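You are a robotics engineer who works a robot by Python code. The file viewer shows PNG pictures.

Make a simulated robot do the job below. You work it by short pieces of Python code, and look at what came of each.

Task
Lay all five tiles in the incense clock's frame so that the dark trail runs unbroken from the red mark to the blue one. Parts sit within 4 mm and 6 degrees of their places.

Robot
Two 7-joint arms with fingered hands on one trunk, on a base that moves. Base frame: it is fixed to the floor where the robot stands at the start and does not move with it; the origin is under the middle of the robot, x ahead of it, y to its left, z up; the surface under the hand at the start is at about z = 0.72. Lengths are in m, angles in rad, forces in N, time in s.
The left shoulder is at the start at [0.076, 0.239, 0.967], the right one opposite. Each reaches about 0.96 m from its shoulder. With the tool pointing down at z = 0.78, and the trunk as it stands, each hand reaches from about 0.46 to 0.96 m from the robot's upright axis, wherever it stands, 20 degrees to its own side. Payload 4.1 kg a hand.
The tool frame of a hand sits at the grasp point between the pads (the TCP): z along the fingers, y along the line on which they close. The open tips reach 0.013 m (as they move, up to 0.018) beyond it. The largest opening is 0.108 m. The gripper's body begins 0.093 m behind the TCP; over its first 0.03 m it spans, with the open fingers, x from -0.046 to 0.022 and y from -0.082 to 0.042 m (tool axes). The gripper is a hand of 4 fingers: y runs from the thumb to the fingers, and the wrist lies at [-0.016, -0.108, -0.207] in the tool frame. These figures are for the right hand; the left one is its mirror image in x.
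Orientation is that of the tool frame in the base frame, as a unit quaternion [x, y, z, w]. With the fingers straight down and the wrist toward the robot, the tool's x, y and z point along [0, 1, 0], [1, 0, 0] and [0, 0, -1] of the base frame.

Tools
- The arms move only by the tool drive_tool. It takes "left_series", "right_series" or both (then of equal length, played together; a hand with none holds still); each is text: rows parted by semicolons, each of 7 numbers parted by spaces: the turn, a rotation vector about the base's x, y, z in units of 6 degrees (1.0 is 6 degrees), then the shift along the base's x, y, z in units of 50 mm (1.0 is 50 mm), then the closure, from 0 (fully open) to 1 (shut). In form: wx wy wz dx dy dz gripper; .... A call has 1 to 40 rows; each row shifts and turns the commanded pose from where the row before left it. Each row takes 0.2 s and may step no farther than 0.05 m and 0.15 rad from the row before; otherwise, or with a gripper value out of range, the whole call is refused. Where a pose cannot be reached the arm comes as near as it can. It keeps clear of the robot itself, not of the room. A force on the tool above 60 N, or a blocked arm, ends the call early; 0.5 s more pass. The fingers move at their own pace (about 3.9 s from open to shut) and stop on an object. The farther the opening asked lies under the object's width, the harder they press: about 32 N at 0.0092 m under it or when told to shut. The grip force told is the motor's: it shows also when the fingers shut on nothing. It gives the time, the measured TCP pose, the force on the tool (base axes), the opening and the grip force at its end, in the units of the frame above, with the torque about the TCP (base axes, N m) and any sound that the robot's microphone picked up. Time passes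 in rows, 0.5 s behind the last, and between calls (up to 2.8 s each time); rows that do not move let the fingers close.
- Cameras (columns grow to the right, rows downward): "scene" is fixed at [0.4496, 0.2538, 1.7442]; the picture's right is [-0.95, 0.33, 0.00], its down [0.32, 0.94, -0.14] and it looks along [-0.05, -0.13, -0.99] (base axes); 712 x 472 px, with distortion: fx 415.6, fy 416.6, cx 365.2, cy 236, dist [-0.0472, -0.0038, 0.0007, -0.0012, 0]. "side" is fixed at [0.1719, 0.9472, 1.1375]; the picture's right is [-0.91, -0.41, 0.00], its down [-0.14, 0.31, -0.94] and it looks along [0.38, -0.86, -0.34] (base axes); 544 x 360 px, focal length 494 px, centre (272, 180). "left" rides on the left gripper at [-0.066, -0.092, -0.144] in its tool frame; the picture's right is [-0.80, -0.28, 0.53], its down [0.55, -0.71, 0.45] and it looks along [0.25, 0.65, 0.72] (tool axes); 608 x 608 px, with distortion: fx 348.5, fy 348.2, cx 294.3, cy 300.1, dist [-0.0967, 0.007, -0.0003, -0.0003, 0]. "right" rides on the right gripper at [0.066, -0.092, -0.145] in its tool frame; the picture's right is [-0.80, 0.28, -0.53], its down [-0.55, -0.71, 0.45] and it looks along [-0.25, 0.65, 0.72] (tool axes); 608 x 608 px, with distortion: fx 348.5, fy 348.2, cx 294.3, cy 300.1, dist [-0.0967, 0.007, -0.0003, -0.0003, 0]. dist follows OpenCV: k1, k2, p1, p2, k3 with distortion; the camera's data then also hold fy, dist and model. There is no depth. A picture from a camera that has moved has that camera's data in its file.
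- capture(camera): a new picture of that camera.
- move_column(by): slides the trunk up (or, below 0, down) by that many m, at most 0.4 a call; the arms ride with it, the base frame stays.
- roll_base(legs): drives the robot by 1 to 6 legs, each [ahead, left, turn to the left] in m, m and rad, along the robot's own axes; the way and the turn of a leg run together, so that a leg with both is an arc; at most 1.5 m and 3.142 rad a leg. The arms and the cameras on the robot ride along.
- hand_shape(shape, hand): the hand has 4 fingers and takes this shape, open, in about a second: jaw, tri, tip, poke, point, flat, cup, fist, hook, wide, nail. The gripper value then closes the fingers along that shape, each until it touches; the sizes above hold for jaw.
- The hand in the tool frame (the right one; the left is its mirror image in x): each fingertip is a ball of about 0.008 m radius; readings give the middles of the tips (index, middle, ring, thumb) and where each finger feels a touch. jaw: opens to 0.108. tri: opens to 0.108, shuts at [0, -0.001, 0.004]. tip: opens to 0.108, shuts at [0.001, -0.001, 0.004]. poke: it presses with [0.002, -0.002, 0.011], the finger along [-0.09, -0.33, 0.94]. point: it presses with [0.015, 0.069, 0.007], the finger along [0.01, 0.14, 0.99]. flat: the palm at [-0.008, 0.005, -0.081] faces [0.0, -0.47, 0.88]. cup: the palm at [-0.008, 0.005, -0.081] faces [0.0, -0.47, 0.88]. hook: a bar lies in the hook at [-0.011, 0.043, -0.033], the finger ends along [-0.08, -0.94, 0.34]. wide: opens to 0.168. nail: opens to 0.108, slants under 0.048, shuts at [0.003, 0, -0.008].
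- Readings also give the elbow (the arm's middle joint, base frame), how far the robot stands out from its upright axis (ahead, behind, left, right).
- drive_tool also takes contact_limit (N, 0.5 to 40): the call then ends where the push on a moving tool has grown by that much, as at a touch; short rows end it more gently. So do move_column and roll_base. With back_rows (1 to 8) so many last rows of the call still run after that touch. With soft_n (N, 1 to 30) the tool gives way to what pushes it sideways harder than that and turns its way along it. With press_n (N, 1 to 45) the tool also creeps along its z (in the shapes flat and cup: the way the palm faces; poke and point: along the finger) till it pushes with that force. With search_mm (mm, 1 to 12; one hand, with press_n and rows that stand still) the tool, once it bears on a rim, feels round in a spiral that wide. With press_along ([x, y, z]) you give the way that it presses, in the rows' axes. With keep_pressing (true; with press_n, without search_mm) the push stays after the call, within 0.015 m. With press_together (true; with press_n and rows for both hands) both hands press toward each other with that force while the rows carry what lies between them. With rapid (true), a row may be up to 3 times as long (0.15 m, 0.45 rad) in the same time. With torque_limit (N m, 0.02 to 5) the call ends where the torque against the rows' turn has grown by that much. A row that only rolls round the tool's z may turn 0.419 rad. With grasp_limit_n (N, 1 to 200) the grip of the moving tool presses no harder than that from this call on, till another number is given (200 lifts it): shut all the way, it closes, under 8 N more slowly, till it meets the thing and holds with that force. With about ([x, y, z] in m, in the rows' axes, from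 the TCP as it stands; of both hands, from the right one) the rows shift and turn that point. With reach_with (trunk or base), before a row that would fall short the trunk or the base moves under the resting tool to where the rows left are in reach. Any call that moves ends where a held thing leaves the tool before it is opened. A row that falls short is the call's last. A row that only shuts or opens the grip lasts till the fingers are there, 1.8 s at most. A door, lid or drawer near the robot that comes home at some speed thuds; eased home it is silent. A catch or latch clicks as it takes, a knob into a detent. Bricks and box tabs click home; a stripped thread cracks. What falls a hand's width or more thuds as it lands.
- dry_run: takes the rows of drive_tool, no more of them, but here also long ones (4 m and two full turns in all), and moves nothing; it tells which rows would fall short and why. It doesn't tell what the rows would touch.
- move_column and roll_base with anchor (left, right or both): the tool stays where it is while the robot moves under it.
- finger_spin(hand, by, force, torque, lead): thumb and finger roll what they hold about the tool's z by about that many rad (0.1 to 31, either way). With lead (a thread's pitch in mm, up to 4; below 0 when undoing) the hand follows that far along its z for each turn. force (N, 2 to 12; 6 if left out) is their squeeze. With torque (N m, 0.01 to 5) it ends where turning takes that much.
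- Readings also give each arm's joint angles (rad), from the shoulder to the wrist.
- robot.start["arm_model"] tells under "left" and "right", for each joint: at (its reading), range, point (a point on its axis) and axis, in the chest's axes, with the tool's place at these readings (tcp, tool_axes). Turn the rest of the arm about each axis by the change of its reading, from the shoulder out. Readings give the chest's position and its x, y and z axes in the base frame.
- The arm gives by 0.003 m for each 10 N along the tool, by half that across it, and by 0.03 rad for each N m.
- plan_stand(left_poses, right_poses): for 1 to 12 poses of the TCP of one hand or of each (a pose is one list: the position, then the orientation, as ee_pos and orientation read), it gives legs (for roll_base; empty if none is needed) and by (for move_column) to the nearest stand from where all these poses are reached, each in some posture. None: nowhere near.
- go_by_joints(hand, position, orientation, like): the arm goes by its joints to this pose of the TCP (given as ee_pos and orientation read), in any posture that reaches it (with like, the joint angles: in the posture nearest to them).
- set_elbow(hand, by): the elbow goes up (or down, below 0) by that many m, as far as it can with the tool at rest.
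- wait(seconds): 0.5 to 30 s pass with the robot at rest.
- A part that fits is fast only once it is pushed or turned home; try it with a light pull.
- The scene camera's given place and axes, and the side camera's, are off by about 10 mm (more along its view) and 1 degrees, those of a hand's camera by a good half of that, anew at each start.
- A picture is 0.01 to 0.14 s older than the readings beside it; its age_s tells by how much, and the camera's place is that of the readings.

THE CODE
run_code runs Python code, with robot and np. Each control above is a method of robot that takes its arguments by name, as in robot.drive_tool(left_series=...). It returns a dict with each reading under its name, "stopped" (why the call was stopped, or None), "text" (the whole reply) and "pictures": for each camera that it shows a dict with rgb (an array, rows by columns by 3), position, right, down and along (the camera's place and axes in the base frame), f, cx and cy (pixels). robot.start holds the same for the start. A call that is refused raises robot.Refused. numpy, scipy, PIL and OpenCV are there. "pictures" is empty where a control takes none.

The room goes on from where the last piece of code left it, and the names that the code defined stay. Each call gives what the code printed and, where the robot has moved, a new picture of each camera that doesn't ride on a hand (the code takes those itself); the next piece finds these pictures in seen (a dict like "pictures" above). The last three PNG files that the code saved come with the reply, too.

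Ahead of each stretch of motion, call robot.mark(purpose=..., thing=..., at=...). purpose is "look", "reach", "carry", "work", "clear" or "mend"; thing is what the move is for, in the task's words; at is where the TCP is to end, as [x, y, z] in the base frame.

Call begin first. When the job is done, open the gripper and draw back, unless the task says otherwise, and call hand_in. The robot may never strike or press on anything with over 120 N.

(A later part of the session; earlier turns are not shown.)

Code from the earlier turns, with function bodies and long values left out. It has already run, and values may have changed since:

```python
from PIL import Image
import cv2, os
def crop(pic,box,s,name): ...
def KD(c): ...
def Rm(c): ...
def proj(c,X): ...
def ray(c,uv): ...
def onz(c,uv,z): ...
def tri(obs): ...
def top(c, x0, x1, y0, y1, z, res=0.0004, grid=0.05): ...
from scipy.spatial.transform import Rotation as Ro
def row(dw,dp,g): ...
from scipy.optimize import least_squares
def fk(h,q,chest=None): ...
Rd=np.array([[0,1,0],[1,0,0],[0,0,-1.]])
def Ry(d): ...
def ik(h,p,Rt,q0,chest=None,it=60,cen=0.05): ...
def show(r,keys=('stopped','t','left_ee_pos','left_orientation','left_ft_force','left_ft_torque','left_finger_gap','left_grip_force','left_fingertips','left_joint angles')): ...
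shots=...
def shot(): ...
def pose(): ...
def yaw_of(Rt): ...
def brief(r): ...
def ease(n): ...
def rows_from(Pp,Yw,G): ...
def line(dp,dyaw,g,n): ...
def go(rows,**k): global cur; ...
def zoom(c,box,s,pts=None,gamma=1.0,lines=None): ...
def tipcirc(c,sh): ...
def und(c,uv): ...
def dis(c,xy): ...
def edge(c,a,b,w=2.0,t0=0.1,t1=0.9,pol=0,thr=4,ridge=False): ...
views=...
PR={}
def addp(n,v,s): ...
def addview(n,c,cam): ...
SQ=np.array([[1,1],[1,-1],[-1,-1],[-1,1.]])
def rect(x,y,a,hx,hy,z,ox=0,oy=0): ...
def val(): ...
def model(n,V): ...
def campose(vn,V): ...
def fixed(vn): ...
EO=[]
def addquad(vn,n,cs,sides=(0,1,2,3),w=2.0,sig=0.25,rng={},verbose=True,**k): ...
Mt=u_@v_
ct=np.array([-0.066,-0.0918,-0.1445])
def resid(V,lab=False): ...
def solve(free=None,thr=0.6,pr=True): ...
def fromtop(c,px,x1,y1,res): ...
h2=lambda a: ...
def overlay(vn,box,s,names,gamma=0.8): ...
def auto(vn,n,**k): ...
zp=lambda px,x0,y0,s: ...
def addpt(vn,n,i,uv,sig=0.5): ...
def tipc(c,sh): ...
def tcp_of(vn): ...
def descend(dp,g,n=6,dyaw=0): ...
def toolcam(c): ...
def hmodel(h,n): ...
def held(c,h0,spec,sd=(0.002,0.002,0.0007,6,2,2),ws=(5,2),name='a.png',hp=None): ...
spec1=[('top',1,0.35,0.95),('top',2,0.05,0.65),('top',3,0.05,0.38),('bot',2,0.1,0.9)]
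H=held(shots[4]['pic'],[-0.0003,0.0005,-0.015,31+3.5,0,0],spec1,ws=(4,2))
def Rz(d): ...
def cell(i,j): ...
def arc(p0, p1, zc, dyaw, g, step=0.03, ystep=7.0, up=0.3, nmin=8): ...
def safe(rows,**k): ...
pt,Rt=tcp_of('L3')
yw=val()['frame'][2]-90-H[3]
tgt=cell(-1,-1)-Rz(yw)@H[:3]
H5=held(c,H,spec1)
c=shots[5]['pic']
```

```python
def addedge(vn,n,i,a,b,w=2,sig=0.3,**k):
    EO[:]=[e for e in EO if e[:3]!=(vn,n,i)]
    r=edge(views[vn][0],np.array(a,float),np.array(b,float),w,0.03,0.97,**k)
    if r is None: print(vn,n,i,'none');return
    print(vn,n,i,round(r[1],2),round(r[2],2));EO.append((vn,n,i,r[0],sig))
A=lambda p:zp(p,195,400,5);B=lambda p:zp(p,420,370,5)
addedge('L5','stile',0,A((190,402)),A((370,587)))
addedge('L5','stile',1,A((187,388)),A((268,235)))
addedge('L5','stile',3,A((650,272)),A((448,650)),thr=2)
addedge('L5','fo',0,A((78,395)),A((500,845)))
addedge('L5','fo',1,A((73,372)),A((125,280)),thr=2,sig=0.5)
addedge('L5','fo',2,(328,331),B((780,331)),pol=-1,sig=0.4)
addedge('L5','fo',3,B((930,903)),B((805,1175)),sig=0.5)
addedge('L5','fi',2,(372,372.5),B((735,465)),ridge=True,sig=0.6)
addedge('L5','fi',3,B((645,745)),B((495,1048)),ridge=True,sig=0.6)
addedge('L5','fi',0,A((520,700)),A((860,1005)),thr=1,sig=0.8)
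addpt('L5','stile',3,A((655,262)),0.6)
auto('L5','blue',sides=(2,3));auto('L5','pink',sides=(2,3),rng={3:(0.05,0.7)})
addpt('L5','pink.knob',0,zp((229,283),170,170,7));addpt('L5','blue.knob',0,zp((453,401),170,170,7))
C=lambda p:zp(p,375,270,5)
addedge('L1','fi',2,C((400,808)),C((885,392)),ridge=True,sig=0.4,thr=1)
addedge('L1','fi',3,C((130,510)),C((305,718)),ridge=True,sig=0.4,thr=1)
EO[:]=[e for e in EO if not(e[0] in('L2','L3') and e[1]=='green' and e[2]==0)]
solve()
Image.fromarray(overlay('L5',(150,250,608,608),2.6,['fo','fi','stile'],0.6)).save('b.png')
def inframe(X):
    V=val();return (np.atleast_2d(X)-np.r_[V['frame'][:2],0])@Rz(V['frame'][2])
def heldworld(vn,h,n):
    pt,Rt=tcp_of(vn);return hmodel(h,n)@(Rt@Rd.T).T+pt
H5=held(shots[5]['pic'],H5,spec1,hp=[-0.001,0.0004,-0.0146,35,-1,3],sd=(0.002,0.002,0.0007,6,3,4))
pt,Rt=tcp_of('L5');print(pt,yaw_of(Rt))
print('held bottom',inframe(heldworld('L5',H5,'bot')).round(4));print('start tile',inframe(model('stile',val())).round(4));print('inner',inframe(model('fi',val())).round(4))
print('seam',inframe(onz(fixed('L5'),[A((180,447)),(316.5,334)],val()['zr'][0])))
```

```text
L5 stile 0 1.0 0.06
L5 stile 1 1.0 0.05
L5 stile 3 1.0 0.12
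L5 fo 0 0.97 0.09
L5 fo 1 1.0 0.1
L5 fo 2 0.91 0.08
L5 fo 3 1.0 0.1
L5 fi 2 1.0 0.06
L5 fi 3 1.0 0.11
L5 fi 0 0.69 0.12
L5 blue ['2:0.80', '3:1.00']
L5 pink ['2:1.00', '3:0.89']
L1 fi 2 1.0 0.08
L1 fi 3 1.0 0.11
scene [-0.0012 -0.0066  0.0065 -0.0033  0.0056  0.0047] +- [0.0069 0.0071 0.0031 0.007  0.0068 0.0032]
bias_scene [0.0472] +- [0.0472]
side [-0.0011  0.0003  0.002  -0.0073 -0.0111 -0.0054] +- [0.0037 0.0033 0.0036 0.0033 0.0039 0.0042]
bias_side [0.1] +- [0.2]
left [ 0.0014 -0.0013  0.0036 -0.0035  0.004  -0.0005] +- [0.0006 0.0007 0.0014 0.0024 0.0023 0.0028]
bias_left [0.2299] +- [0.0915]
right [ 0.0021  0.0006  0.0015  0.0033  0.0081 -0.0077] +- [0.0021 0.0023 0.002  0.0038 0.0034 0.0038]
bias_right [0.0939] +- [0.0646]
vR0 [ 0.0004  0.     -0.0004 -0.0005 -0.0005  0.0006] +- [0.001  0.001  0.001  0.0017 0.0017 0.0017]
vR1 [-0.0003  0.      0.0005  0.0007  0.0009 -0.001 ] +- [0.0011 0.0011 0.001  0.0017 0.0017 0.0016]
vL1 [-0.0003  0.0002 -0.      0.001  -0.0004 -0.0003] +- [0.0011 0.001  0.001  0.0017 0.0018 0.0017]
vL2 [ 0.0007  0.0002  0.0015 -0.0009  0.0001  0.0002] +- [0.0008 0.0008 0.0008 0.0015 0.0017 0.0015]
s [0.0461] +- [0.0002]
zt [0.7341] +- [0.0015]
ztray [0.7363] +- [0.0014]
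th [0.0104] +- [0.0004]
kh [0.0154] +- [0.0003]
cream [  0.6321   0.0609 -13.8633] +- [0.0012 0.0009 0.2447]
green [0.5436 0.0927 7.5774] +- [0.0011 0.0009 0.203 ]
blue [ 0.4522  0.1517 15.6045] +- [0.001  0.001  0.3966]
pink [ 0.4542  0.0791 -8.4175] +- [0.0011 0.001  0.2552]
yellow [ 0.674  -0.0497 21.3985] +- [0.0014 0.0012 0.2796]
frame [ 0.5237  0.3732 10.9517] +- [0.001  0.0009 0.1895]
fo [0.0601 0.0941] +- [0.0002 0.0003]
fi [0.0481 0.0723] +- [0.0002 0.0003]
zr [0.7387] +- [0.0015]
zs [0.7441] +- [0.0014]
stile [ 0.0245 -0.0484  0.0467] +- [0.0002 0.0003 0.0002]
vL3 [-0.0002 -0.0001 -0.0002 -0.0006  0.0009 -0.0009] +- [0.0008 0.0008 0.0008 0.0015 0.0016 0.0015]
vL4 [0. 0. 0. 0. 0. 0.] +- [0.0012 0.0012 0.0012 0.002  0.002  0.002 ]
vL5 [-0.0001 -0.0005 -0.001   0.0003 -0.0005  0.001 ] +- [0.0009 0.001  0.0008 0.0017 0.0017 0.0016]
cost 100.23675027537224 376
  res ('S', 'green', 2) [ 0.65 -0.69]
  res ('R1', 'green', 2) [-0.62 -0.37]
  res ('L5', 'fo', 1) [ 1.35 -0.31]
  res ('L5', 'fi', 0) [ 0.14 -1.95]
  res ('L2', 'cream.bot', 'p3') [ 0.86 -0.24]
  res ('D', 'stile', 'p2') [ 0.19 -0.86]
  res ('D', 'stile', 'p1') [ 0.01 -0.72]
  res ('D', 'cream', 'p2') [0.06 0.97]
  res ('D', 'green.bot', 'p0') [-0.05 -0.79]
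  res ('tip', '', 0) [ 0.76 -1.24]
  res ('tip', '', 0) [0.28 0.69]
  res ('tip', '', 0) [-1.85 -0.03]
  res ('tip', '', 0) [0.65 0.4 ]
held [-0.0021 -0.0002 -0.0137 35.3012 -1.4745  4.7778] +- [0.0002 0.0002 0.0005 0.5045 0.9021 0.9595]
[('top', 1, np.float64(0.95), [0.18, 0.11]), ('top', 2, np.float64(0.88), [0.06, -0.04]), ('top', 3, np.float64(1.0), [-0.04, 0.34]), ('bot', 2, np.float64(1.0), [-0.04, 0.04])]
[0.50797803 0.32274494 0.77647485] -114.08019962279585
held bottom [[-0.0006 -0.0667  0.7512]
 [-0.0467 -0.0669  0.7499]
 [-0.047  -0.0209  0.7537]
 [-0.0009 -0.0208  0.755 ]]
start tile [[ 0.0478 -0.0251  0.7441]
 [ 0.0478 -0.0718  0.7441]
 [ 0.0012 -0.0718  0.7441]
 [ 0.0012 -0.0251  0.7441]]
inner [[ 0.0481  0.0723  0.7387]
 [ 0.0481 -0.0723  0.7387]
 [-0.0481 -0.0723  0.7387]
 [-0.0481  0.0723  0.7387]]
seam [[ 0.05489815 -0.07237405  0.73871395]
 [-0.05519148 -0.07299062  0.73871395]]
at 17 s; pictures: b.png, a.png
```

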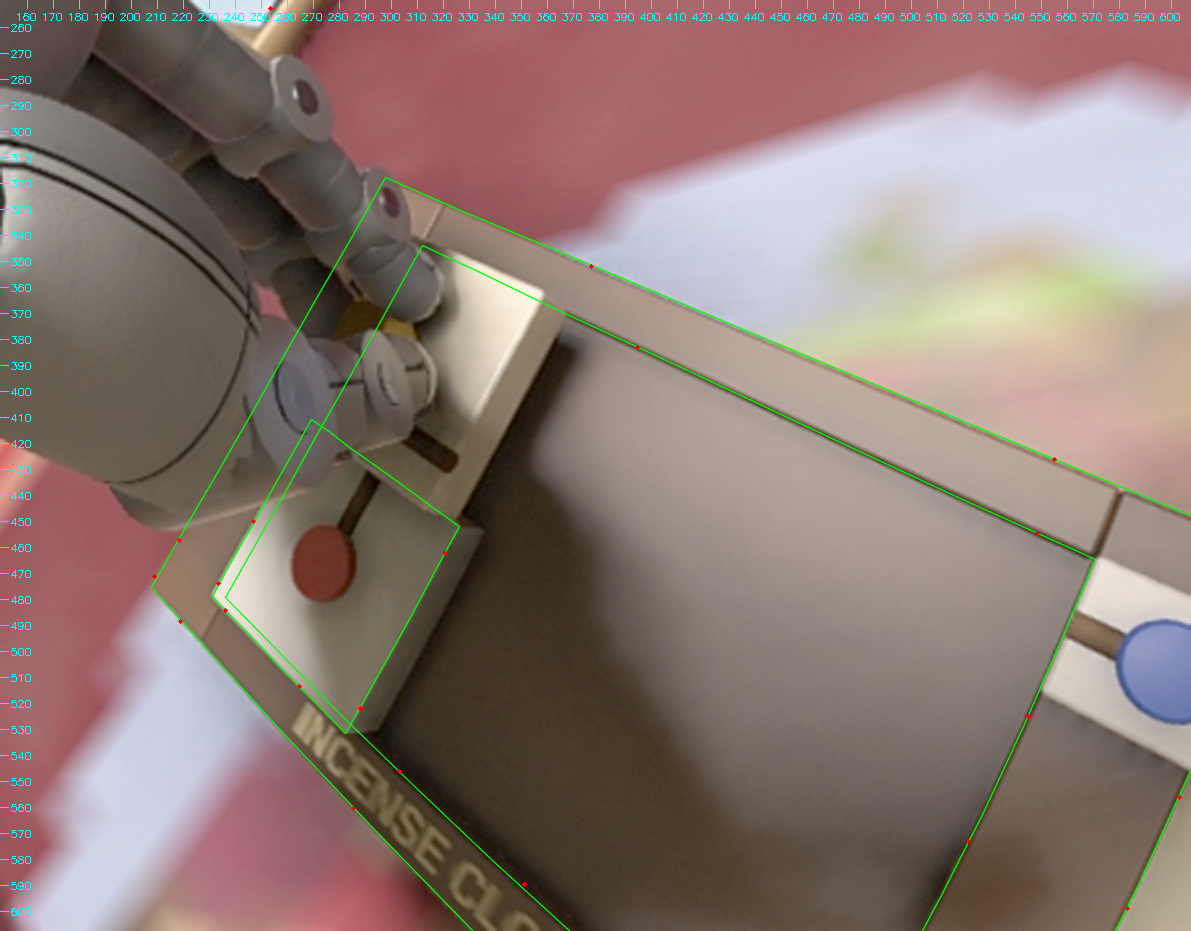

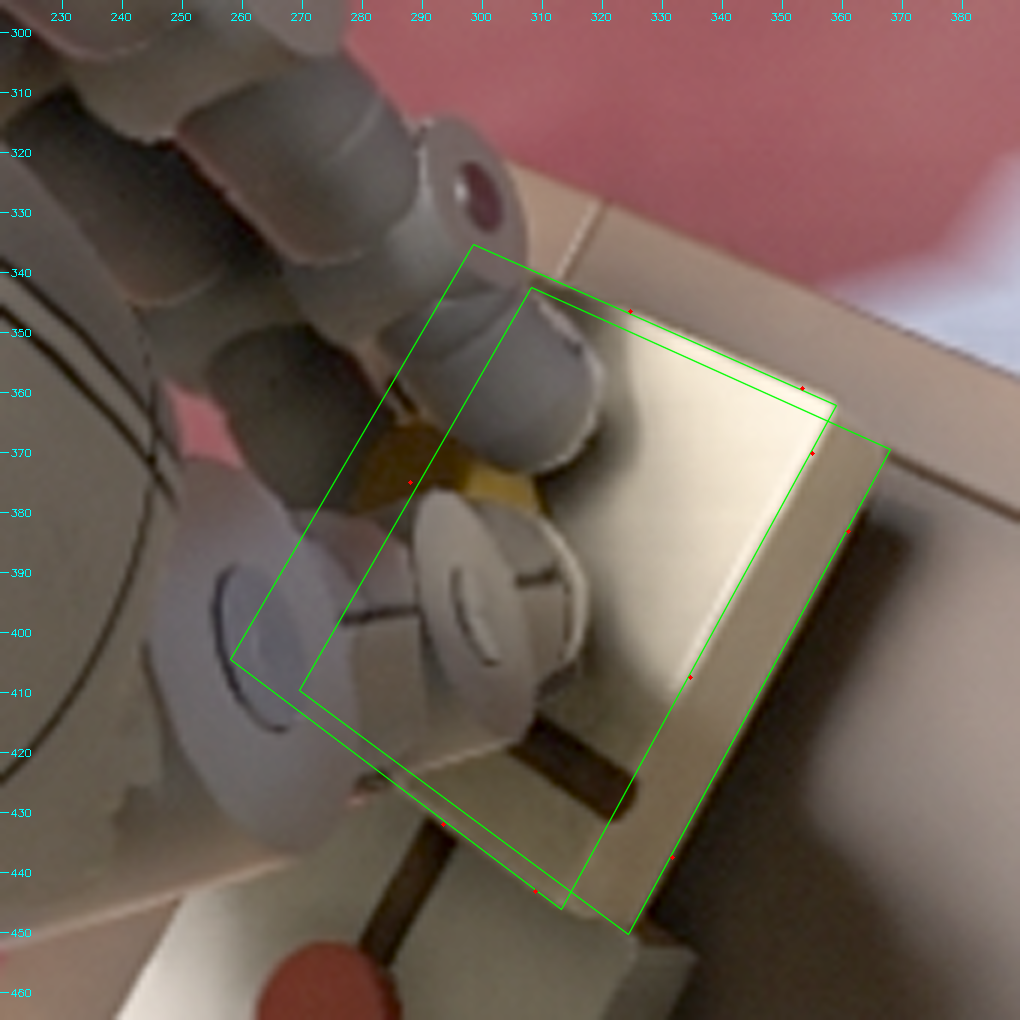

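```python
def hR(h): return Ro.from_rotvec(np.deg2rad([h[4],h[5],0])).as_matrix()@Rz(h[3])
def align_rows(vn,h,fxy,zbot,quarter,n=4,frac=0.9):
    V=val();pt,Rt=tcp_of(vn);RH=Rt@Rd.T;Rtile=RH@hR(h)
    w=Ro.from_matrix(Rz(V['frame'][2]+quarter)@Rtile.T).as_rotvec();w[:2]*=frac
    b=hmodel(h,'bot').mean(0);goal=np.r_[V['frame'][:2],zbot]+Rz(V['frame'][2])@[*fxy,0]
    p1=goal-Ro.from_rotvec(w).as_matrix()@RH@b;dp=p1-pt
    print('dp',dp.round(4),'w deg',np.rad2deg(w).round(2))
    return '; '.join([row(w/n,dp/n,1)]*n),p1
rows,p1=align_rows('L5',H5,(-0.0237,-0.0478),0.7455,-90,3)
go(rows);c=shot();addview('L6',c,'left');PR['vL6'][0]=PR['vL5'][0].copy()
def seg(vn,n,i,t0,t1,**k):
    Q=model(n,val());a,b=Q[i],Q[(i+1)%4];uv=proj(fixed(vn),[a+t0*(b-a),a+t1*(b-a)]);addedge(vn,n,i,uv[0],uv[1],**k)
def loc1(vn,w):
    seg(vn,'stile',0,0.3,0.97,w=w);seg(vn,'stile',1,0.03,0.4,w=w);seg(vn,'stile',3,0.1,0.95,w=w,thr=2)
    seg(vn,'fo',0,0.55,0.98,w=w);seg(vn,'fo',2,0.2,0.8,w=w,pol=-1,sig=0.4)
    seg(vn,'fi',2,0.45,0.95,ridge=True,w=w,sig=0.5);seg(vn,'fi',3,0.28,0.5,ridge=True,w=w,sig=0.5)
    solve(['v'+vn])
loc1('L6',5);loc1('L6',2)
H6=held(c,H5,spec1,hp=[-0.001,0.0004,-0.0146,35,-1,3],sd=(0.002,0.002,0.0007,6,3,4))
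pt,Rt=tcp_of('L6');print(pt,p1,yaw_of(Rt))
print('held bottom',inframe(heldworld('L6',H6,'bot')).round(4))
Image.fromarray(overlay('L6',(150,250,608,608),2.6,['fo','fi','stile'],0.6)).save('b.png')
Image.fromarray(zoom(seen['side'],(170,215,290,295),9,gamma=0.6)).save('c.png')
```

```text
dp [ 0.001  -0.002  -0.0068] w deg [-4.48  0.56 -0.27]
t: 18.1
left_ee_pos: [0.5099, 0.3218, 0.7671]
left_orientation: [0.977, -0.208, 0.002, 0.041]
left_ft_force: [-0.3, 0.1, -1.1]
left_ft_torque: [0.01, 0.0, -0.03]
left_finger_gap: 0.0043
left_grip_force: 10.3
left_fingertips: [[-0.0097, 0.0059, 0.0036], [0.0092, 0.008, 0.0038], [0.0275, -0.0047, -0.0718], [-0.001, -0.0108, 0.0016]]
left_touch: [[-0.0046, 0.0037, 0.0039], [0.0039, 0.0035, 0.0037], -, [0.0002, -0.0055, 0.0034]]
left_joint angles: [0.503, 0.984, -0.681, 1.628, 1.805, -1.398, -1.552]
left_elbow: [0.2526, 0.532, 1.0582]
left joints allow a turn about the tool's z of: [2.094, -3.84]
chest position: [0.0051, 0.0007, 1.2355]
yaw -114.04 z [-0.0132 -0.081  -0.9966] stopped None
shot 6
L6 stile 0 1.0 0.05
L6 stile 1 1.0 0.05
L6 stile 3 1.0 0.12
L6 fo 0 0.7 0.1
L6 fo 2 0.93 0.09
L6 fi 2 1.0 0.06
L6 fi 3 1.0 0.09
vL6 [ 0.0003  0.     -0.0001  0.0009  0.0002  0.0018] +- [0.0004 0.0003 0.0002 0.0016 0.0016 0.0015]
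cost 96.44834487723774 294
  res ('S', 'green', 2) [ 0.65 -0.69]
  res ('R1', 'green', 2) [-0.62 -0.37]
  res ('L5', 'fo', 1) [ 1.35 -0.31]
  res ('L5', 'fi', 0) [ 0.14 -1.95]
  res ('L2', 'cream.bot', 'p3') [ 0.86 -0.24]
  res ('D', 'stile', 'p2') [ 0.19 -0.86]
  res ('D', 'stile', 'p1') [ 0.01 -0.72]
  res ('D', 'cream', 'p2') [0.06 0.97]
  res ('D', 'green.bot', 'p0') [-0.05 -0.79]
  res ('tip', '', 0) [ 0.76 -1.24]
  res ('tip', '', 0) [0.28 0.69]
  res ('tip', '', 0) [-1.85 -0.03]
  res ('tip', '', 0) [0.65 0.4 ]
L6 stile 0 1.0 0.03
L6 stile 1 1.0 0.05
L6 stile 3 1.0 0.12
L6 fo 0 1.0 0.11
L6 fo 2 0.93 0.09
L6 fi 2 1.0 0.06
L6 fi 3 1.0 0.09
vL6 [ 0.0003  0.     -0.0001  0.0008  0.0002  0.0018] +- [0.0004 0.0003 0.0002 0.0016 0.0016 0.0015]
cost 96.46664731022935 294
  res ('S', 'green', 2) [ 0.65 -0.69]
  res ('R1', 'green', 2) [-0.62 -0.37]
  res ('L5', 'fo', 1) [ 1.35 -0.31]
  res ('L5', 'fi', 0) [ 0.14 -1.95]
  res ('L2', 'cream.bot', 'p3') [ 0.86 -0.24]
  res ('D', 'stile', 'p2') [ 0.19 -0.86]
  res ('D', 'stile', 'p1') [ 0.01 -0.72]
  res ('D', 'cream', 'p2') [0.06 0.97]
  res ('D', 'green.bot', 'p0') [-0.05 -0.79]
  res ('tip', '', 0) [ 0.76 -1.24]
  res ('tip', '', 0) [0.28 0.69]
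  res ('tip', '', 0) [-1.85 -0.03]
  res ('tip', '', 0) [0.65 0.4 ]
held [-0.0021 -0.0001 -0.0137 35.8788 -1.4154  5.247 ] +- [0.0002 0.0002 0.0005 0.51   0.9089 0.9469]
[('top', 1, np.float64(0.95), [0.19, 0.08]), ('top', 2, np.float64(0.89), [0.07, -0.07]), ('top', 3, np.float64(1.0), [-0.1, 0.42]), ('bot', 2, np.float64(1.0), [-0.02, 0.05])]
[0.50885484 0.32010524 0.76874263] [0.50902371 0.32076195 0.76968561] -114.01922743385649
held bottom [[-0.0006 -0.0711  0.7442]
 [-0.0467 -0.0719  0.7441]
 [-0.0474 -0.0257  0.7448]
 [-0.0013 -0.025   0.7449]]
at 18 s; pictures: scene, side, a.png, b.png, c.png
```

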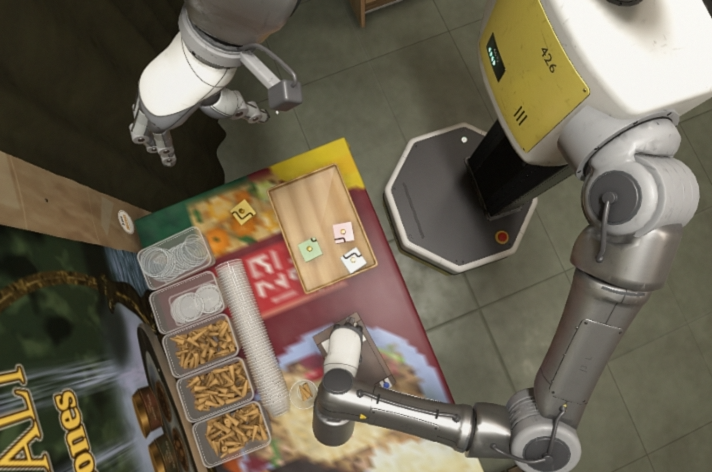

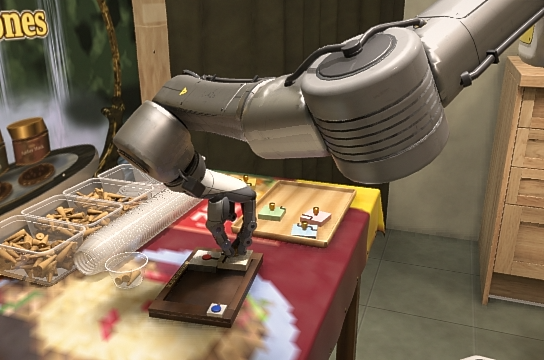

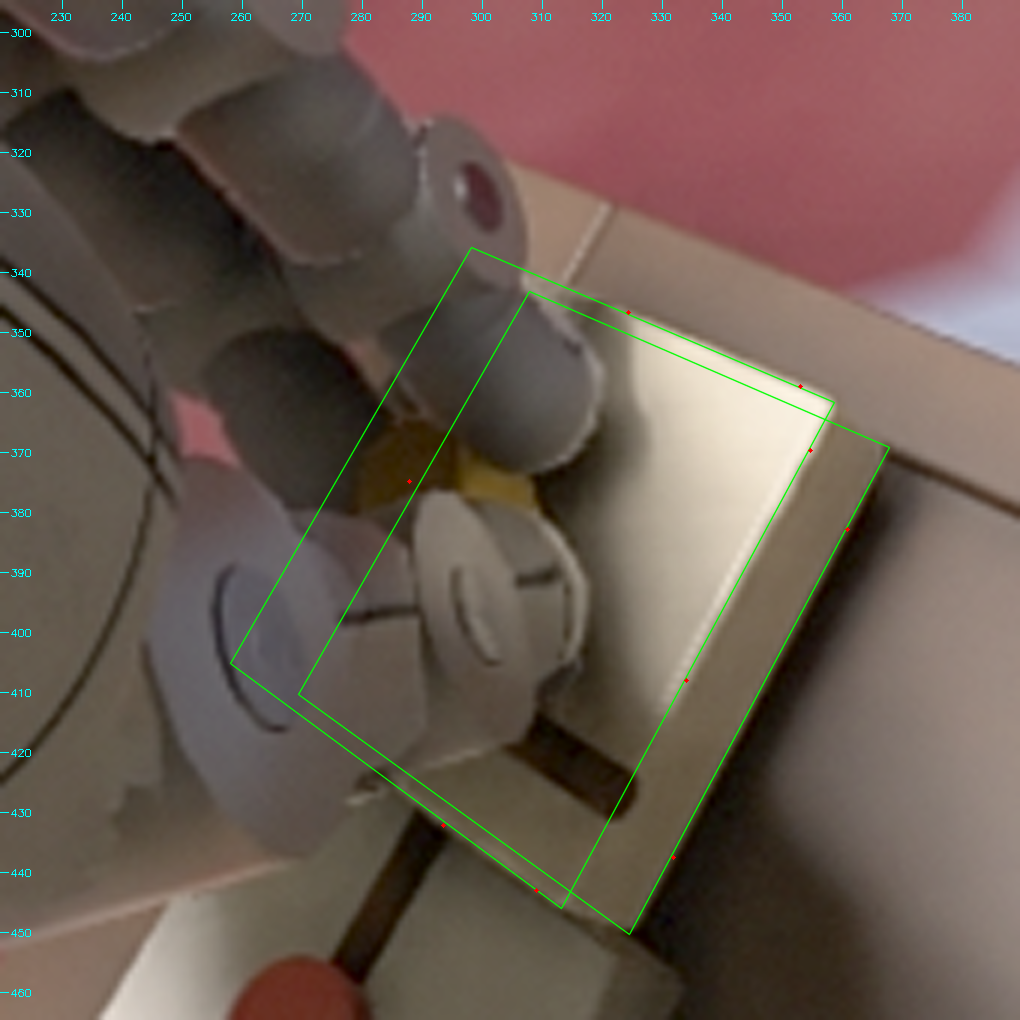

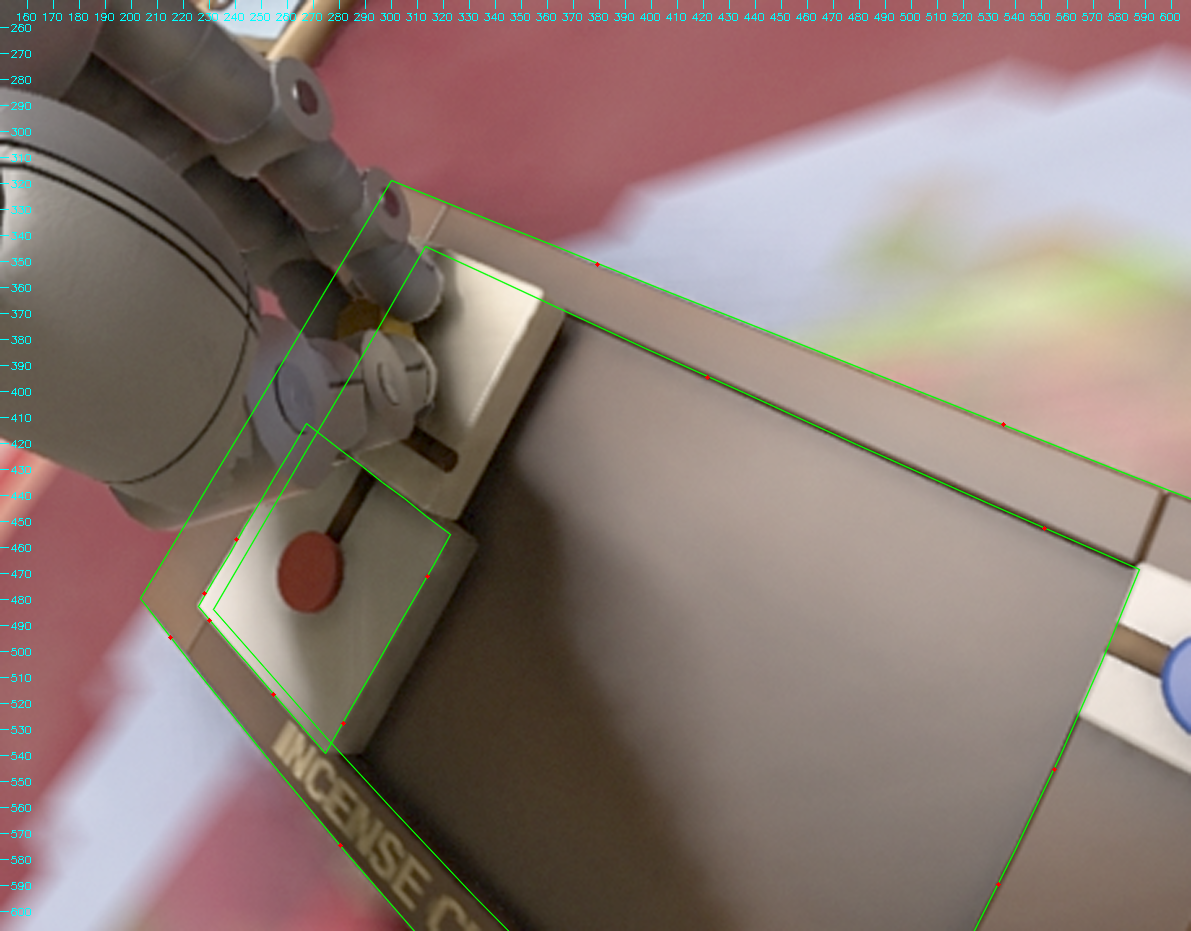

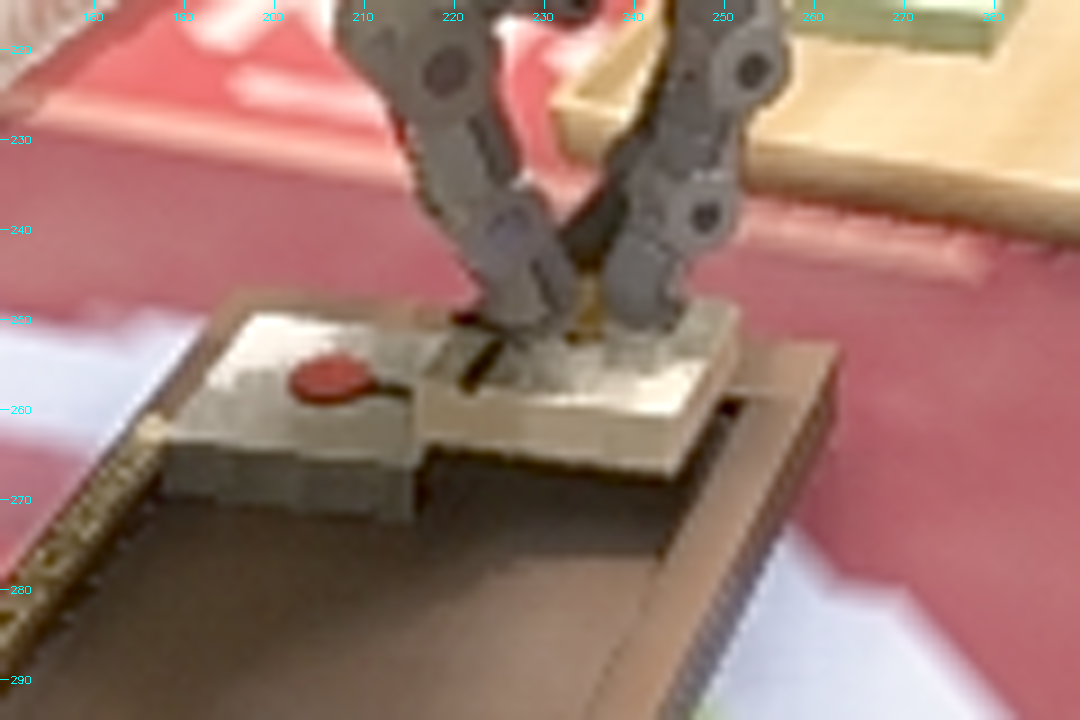

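```python
def down_rows(vn,h,fxy,quarter,extra=0.0008):
    V=val();pt,Rt=tcp_of(vn);RH=Rt@Rd.T;Rtile=RH@hR(h)
    w=Ro.from_matrix(Rz(V['frame'][2]+quarter)@Rtile.T).as_rotvec()*[0.5,0.5,0.8]
    b=hmodel(h,'bot').mean(0);goal=np.r_[V['frame'][:2],V['zs'][0]-V['th'][0]-extra]+Rz(V['frame'][2])@[*fxy,0]
    dp=goal-Ro.from_rotvec(w).as_matrix()@RH@b-pt;print('dp',dp.round(4),'w',np.rad2deg(w).round(2))
    return '; '.join([row(w,dp*[1,1,0.15],1)]+[row([0,0,0],dp*[0,0,k],1) for k in (0.25,0.25,0.2,0.15)])
go(down_rows('L6',H6,(-0.0237,-0.0478),-90),contact_limit=3)
c=shot();addview('L7',c,'left');PR['vL7'][0]=PR['vL6'][0].copy()
import io,contextlib
def quiet(f,*a,**k):
    with contextlib.redirect_stdout(io.StringIO()): return f(*a,**k)
def resof(vn): print([(l[1],l[2],l[3].round(1).tolist()) for l in resid(val(),True) if l[0]==vn])
quiet(loc1,'L7',5);quiet(loc1,'L7',2);resof('L7')
H7=held(c,H6,spec1,hp=[-0.001,0.0004,-0.0146,35,-1,3],sd=(0.002,0.002,0.0007,6,3,4))
pt,Rt=tcp_of('L7');print(pt,yaw_of(Rt))
print('held bottom',inframe(heldworld('L7',H7,'bot')).round(4))
Image.fromarray(zoom(seen['side'],(170,215,290,295),9,gamma=0.6)).save('c.png')
```

```text
dp [ 0.0001  0.0009 -0.0116] w [-0.43  0.01 -0.72]
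t: 19.5
left_ee_pos: [0.5089, 0.3239, 0.7619]
left_orientation: [0.976, -0.215, 0.001, 0.045]
left_ft_force: [-1.2, 2.4, 1.2]
left_ft_torque: [-0.02, 0.04, 0.0]
left_finger_gap: 0.0036
left_grip_force: 9.8
left_fingertips: [[-0.0094, 0.0053, 0.0039], [0.0101, 0.008, 0.0038], [0.0275, -0.0047, -0.0718], [-0.0007, -0.0118, 0.0031]]
left_touch: [[-0.0042, 0.0036, 0.0036], [0.0057, 0.0042, 0.0046], -, [0.0002, -0.0049, 0.003]]
left_joint angles: [0.503, 0.974, -0.682, 1.604, 1.81, -1.412, -1.581]
left_elbow: [0.2523, 0.5289, 1.0564]
left joints allow a turn about the tool's z of: [2.094, -3.84]
chest position: [0.0046, 0.0009, 1.2355]
stopped in row 4 (left hand): the force on the tool changed by as much as was asked; the commanded pose now lies on the row's line, as far along as the tool got
yaw -114.85 z [-0.0174 -0.0882 -0.996 ] stopped stopped in row 4 (left hand): the force on the tool changed by as much as was asked; the commanded pose now lies on the row's line, as far along as the tool got
shot 7
[('stile', 0, [-0.2, -0.1]), ('stile', 1, [0.3, 0.2]), ('stile', 3, [-0.1, 0.2]), ('fo', 0, [-0.2, 0.2]), ('fo', 2, [-0.3, 0.1]), ('fi', 2, [-0.3, -0.4]), ('fi', 3, [0.1, 0.2])]
held [-0.0019  0.0004 -0.0135 35.6238 -0.1811  2.1062] +- [0.0002 0.0002 0.0005 0.554  0.9981 1.1436]
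[('top', 1, np.float64(0.88), [0.17, 0.14]), ('top', 2, np.float64(0.89), [0.2, -0.08]), ('top', 3, np.float64(1.0), [0.04, 0.27]), ('bot', 2, np.float64(0.82), [-0.24, 0.13])]
[0.50855009 0.32214024 0.7638023 ] -114.81694670446443
held bottom [[-0.0008 -0.0707  0.7406]
 [-0.0469 -0.0706  0.7414]
 [-0.0469 -0.0245  0.739 ]
 [-0.0007 -0.0247  0.7382]]
at 20 s; pictures: scene, side, a.png, c.png
```

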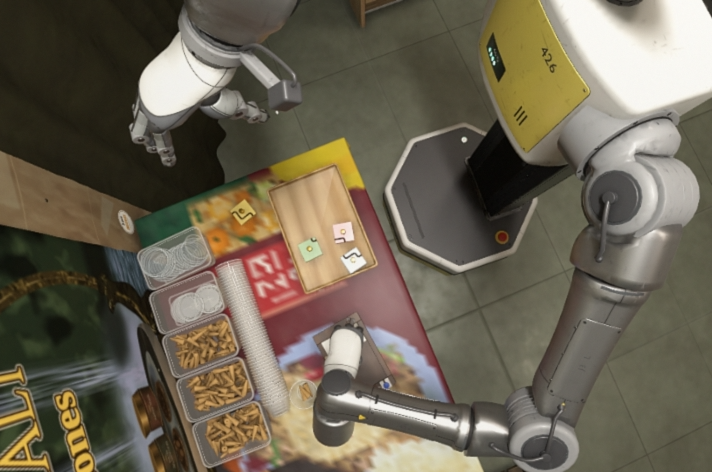

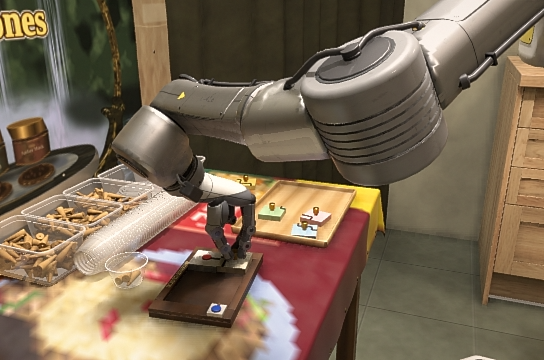

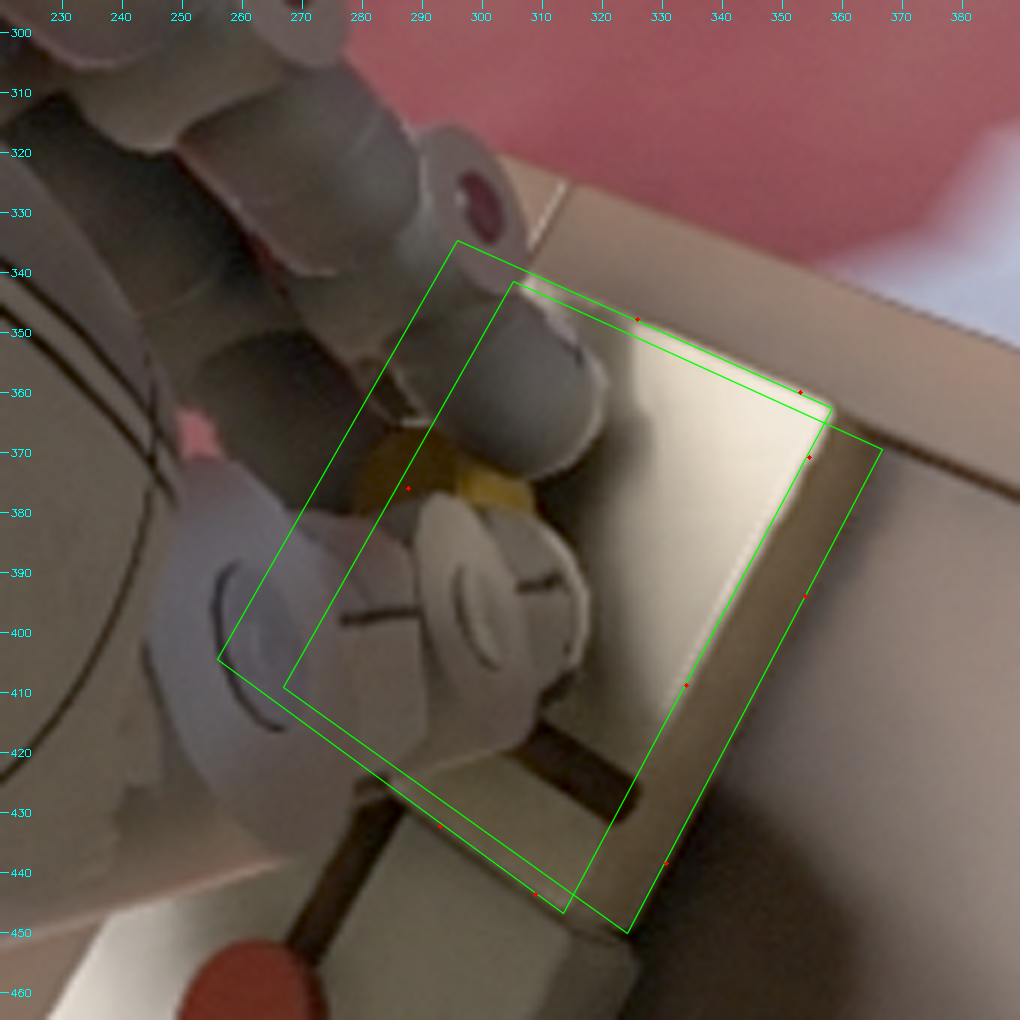

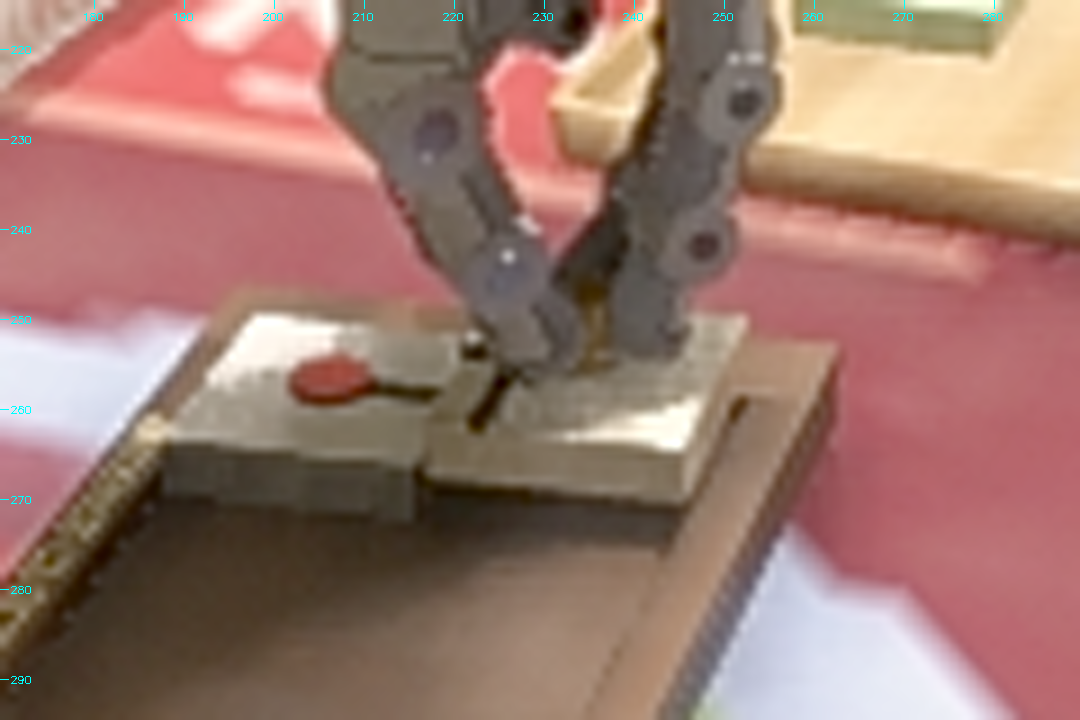

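```python
F=Rz(val()['frame'][2])
rows='; '.join([row([np.deg2rad(1.0),0,0],F@[0,0.0012,0],1),row([np.deg2rad(0.8),0,0],[0,0,-0.001],1)]+[row([0,0,0],[0,0,-0.0017],1)]*3)
go(rows,contact_limit=3)
c=shot();addview('L8',c,'left');PR['vL8'][0]=PR['vL7'][0].copy()
quiet(loc1,'L8',5);quiet(loc1,'L8',2);resof('L8')
spec1b=spec1[:3]+[('bot',2,0.2,0.9)]
H8=held(c,H7,spec1b,hp=[-0.001,0.0004,-0.0146,35,-1,3],sd=(0.002,0.002,0.0007,6,3,4))
pt,Rt=tcp_of('L8');print(pt,yaw_of(Rt))
print('held bottom',inframe(heldworld('L8',H8,'bot')).round(4))
Image.fromarray(zoom(seen['side'],(170,215,290,295),9,gamma=0.6)).save('c.png')
```

```text
t: 21.1
left_ee_pos: [0.5092, 0.3239, 0.7592]
left_orientation: [0.976, -0.215, 0.002, 0.029]
left_ft_force: [0.1, -0.1, 0.4]
left_ft_torque: [-0.03, 0.02, -0.02]
left_finger_gap: 0.0032
left_grip_force: 9.6
left_fingertips: [[-0.0099, 0.0058, 0.0045], [0.0089, 0.0079, 0.0039], [0.0275, -0.0047, -0.0718], [-0.001, -0.011, 0.0038]]
left_touch: [[-0.0044, 0.0034, 0.004], [0.0052, 0.0045, 0.0039], -, [-0.0004, -0.006, 0.0031]]
left_joint angles: [0.504, 0.974, -0.695, 1.618, 1.778, -1.4, -1.562]
left_elbow: [0.2523, 0.5289, 1.0564]
left joints allow a turn about the tool's z of: [2.094, -3.84]
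chest position: [0.0048, 0.0006, 1.2355]
stopped in row 5 (left hand): the force on the tool changed by as much as was asked; the commanded pose now lies on the row's line, as far along as the tool got
yaw -114.85 z [-0.0086 -0.0575 -0.9983] stopped stopped in row 5 (left hand): the force on the tool changed by as much as was asked; the commanded pose now lies on the row's line, as far along as the tool got
shot 8
[('stile', 0, [-0.2, -0.1]), ('stile', 1, [0.2, 0.2]), ('stile', 3, [-0.0, 0.1]), ('fo', 0, [-0.1, 0.2]), ('fo', 2, [-0.4, 0.1]), ('fi', 2, [-0.2, -0.3]), ('fi', 3, [0.1, 0.1])]
held [-0.0037 -0.0009 -0.0104 35.7545 -1.9328  4.9041] +- [0.0002 0.0002 0.0006 0.5906 0.9844 1.0457]
[('top', 1, np.float64(0.92), [0.22, 0.29]), ('top', 2, np.float64(0.83), [0.04, 0.07]), ('top', 3, np.float64(0.65), [0.18, 0.29]), ('bot', 2, np.float64(0.78), [-0.07, 0.01])]
[0.50899583 0.32236305 0.76021151] -114.81567959425911
held bottom [[ 0.0001 -0.0669  0.7384]
 [-0.046  -0.0668  0.7384]
 [-0.046  -0.0207  0.7399]
 [ 0.0002 -0.0208  0.74  ]]
at 21 s; pictures: scene, side, a.png, c.png
```

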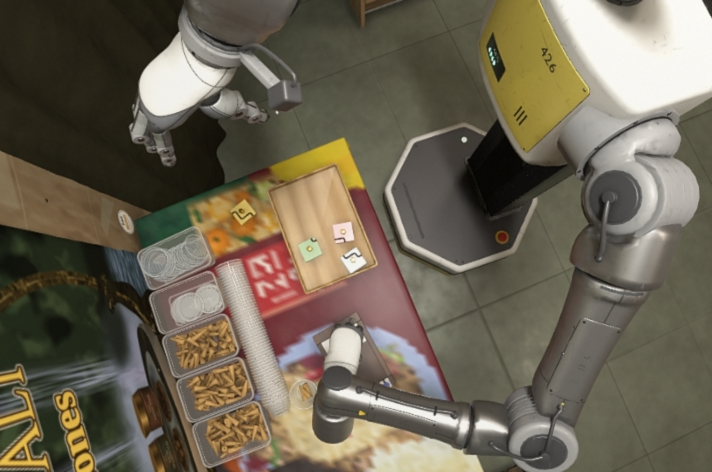

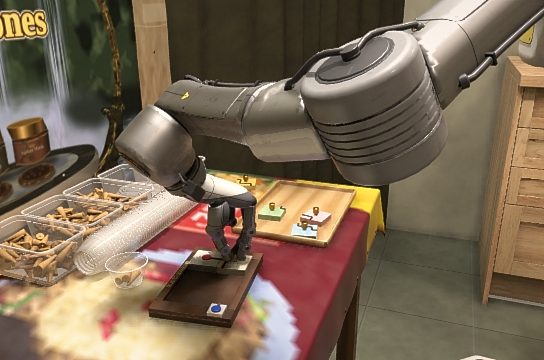

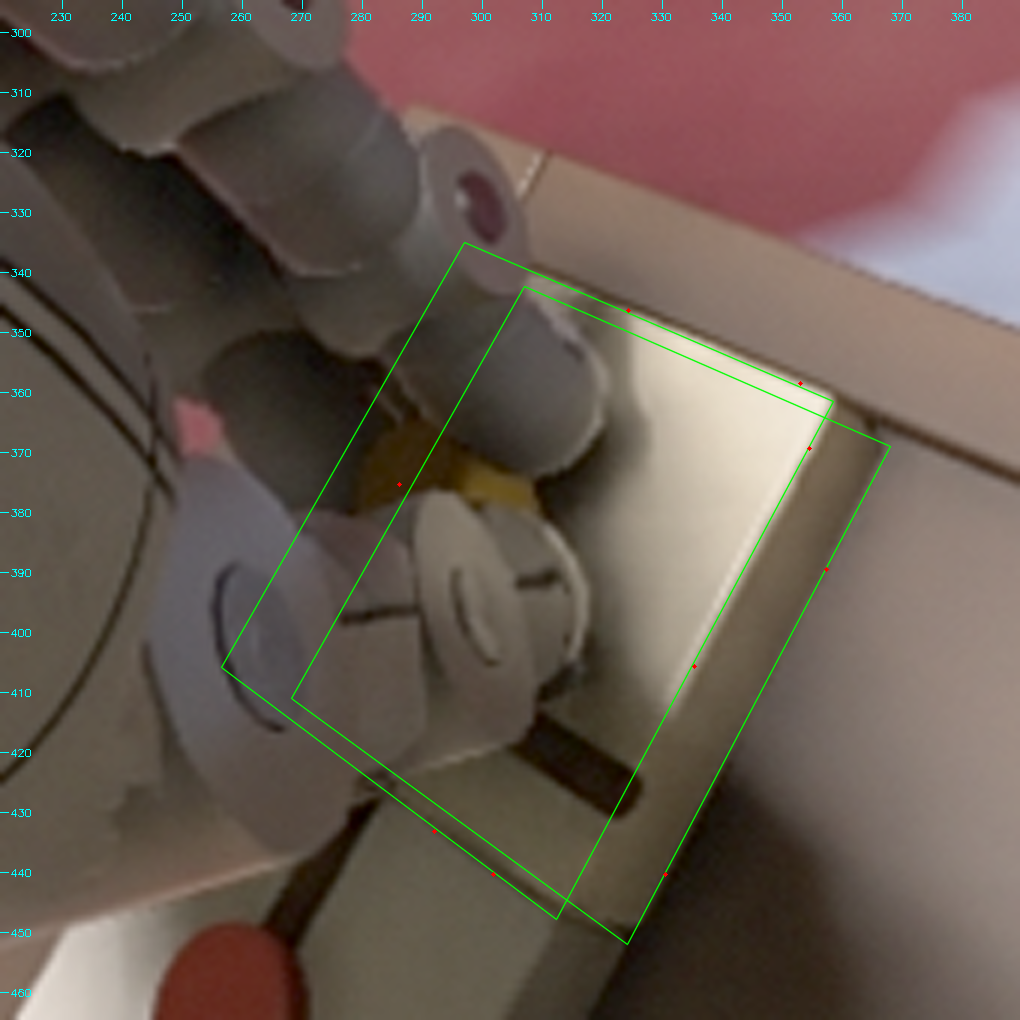

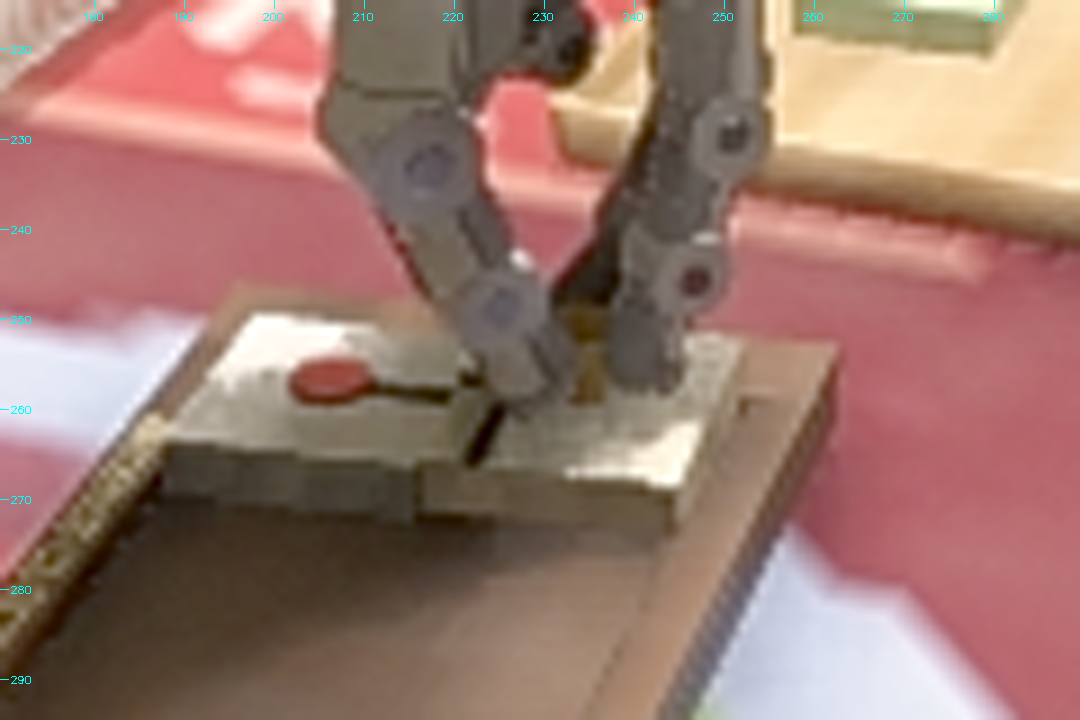

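```python
def arc2(p0,R0_,p1,yaw1,zc,g,**k):
    """arc, with the hand's lean taken out on the way"""
    y0=yaw_of(R0_);y0+=360*round((k.pop('ynow',y0)-y0)/360)
    rows=arc(p0,p1,zc,yaw1-y0,g,**k);A_=np.array([[float(v) for v in r.split()] for r in rows.split(';')])
    lean=Ro.from_matrix(R0_@Ry(y0).T).as_rotvec();Y=y0+np.r_[0,np.cumsum(A_[:,2])*6];n=len(A_)
    s=np.clip((np.arange(n+1)-2)/(n-4),0,1)
    Rs=[Ro.from_rotvec(lean*(1-s[i])).as_matrix()@Ry(Y[i]) for i in range(n+1)]
    return '; '.join(row(Ro.from_matrix(Rs[i+1]@Rs[i].T).as_rotvec(),A_[i,3:6]*0.05,g) for i in range(n))
KN=np.array([-0.0003,0.0005,-0.0150])
def picktgt(n,yw):
    V=val();return np.r_[V[n][:2],V['zt' if n=='yellow' else 'ztray'][0]]-Rz(yw)@KN
pt,Rt=tcp_of('L8')
robot.mark(purpose='clear',thing='cream tile',at=pt.tolist())
go('0 0 0 0 0 0 0.72')
c=shot();addview('L9',c,'left');PR['vL9'][0]=PR['vL8'][0].copy()
Image.fromarray(overlay('L9',(200,290,420,510),5,['fi','stile'],0.6)).save('a.png')
yw=val()['green'][2]-123;tgt=picktgt('green',yw)
robot.mark(purpose='reach',thing='green tile',at=tgt.tolist())
safe(arc2(pt,Rt,tgt+[0,0,0.025],yw,0.805,0.70,up=0.4))
c=shot();addview('L10',c,'left')
Image.fromarray(overlay('L10',(150,100,608,608),2.4,['green','pink','blue','green.knob'],0.7)).save('b.png')
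D3=robot.capture(camera='side')['pictures']['side']
Image.fromarray(zoom(D3,(170,215,290,295),9,gamma=0.6)).save('c.png')
```

```text
t: 22.6
left_ee_pos: [0.5091, 0.3241, 0.7589]
left_orientation: [0.976, -0.215, 0.002, 0.029]
left_ft_force: [0.2, -0.7, -0.2]
left_mean force: [0.09, -0.28, 0.43]
left_ft_torque: [0.0, 0.01, -0.03]
left_finger_gap: 0.0318
left_grip_force: 0.1
left_fingertips: [[-0.0088, 0.023, 0.0039], [0.0093, 0.0229, 0.0043], [0.0263, -0.007, -0.0612], [0.0023, -0.0239, 0.0038]]
left_joint angles: [0.503, 0.974, -0.695, 1.618, 1.777, -1.4, -1.562]
left_elbow: [0.2523, 0.5289, 1.0564]
left joints allow a turn about the tool's z of: [2.094, -3.84]
chest position: [0.0048, 0.0007, 1.2355]
yaw -114.85 z [-0.0086 -0.0575 -0.9983] stopped None
shot 9
rows 13
t: 25.7
left_ee_pos: [0.5436, 0.0932, 0.7757]
left_orientation: [0.975, -0.22, -0.003, -0.003]
left_ft_force: [-0.7, 0.7, 0.1]
left_ft_torque: [0.03, 0.0, -0.01]
left_finger_gap: 0.0332
left_grip_force: 0.2
left_fingertips: [[-0.0082, 0.0234, 0.0048], [0.0095, 0.0237, 0.004], [0.0266, -0.007, -0.0596], [0.0026, -0.0241, 0.0028]]
left_joint angles: [0.719, 0.618, -0.878, 1.672, 1.506, -1.335, -1.101]
left_elbow: [0.3434, 0.4065, 1.0178]
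left joints allow a turn about the tool's z of: [2.618, -2.967]
chest position: [0.0062, 0.0006, 1.2352]
yaw -115.43 z [-0.0045  0.0072 -1.    ] stopped None
shot 10
at 26 s; pictures: scene, side, a.png, b.png, c.png
```

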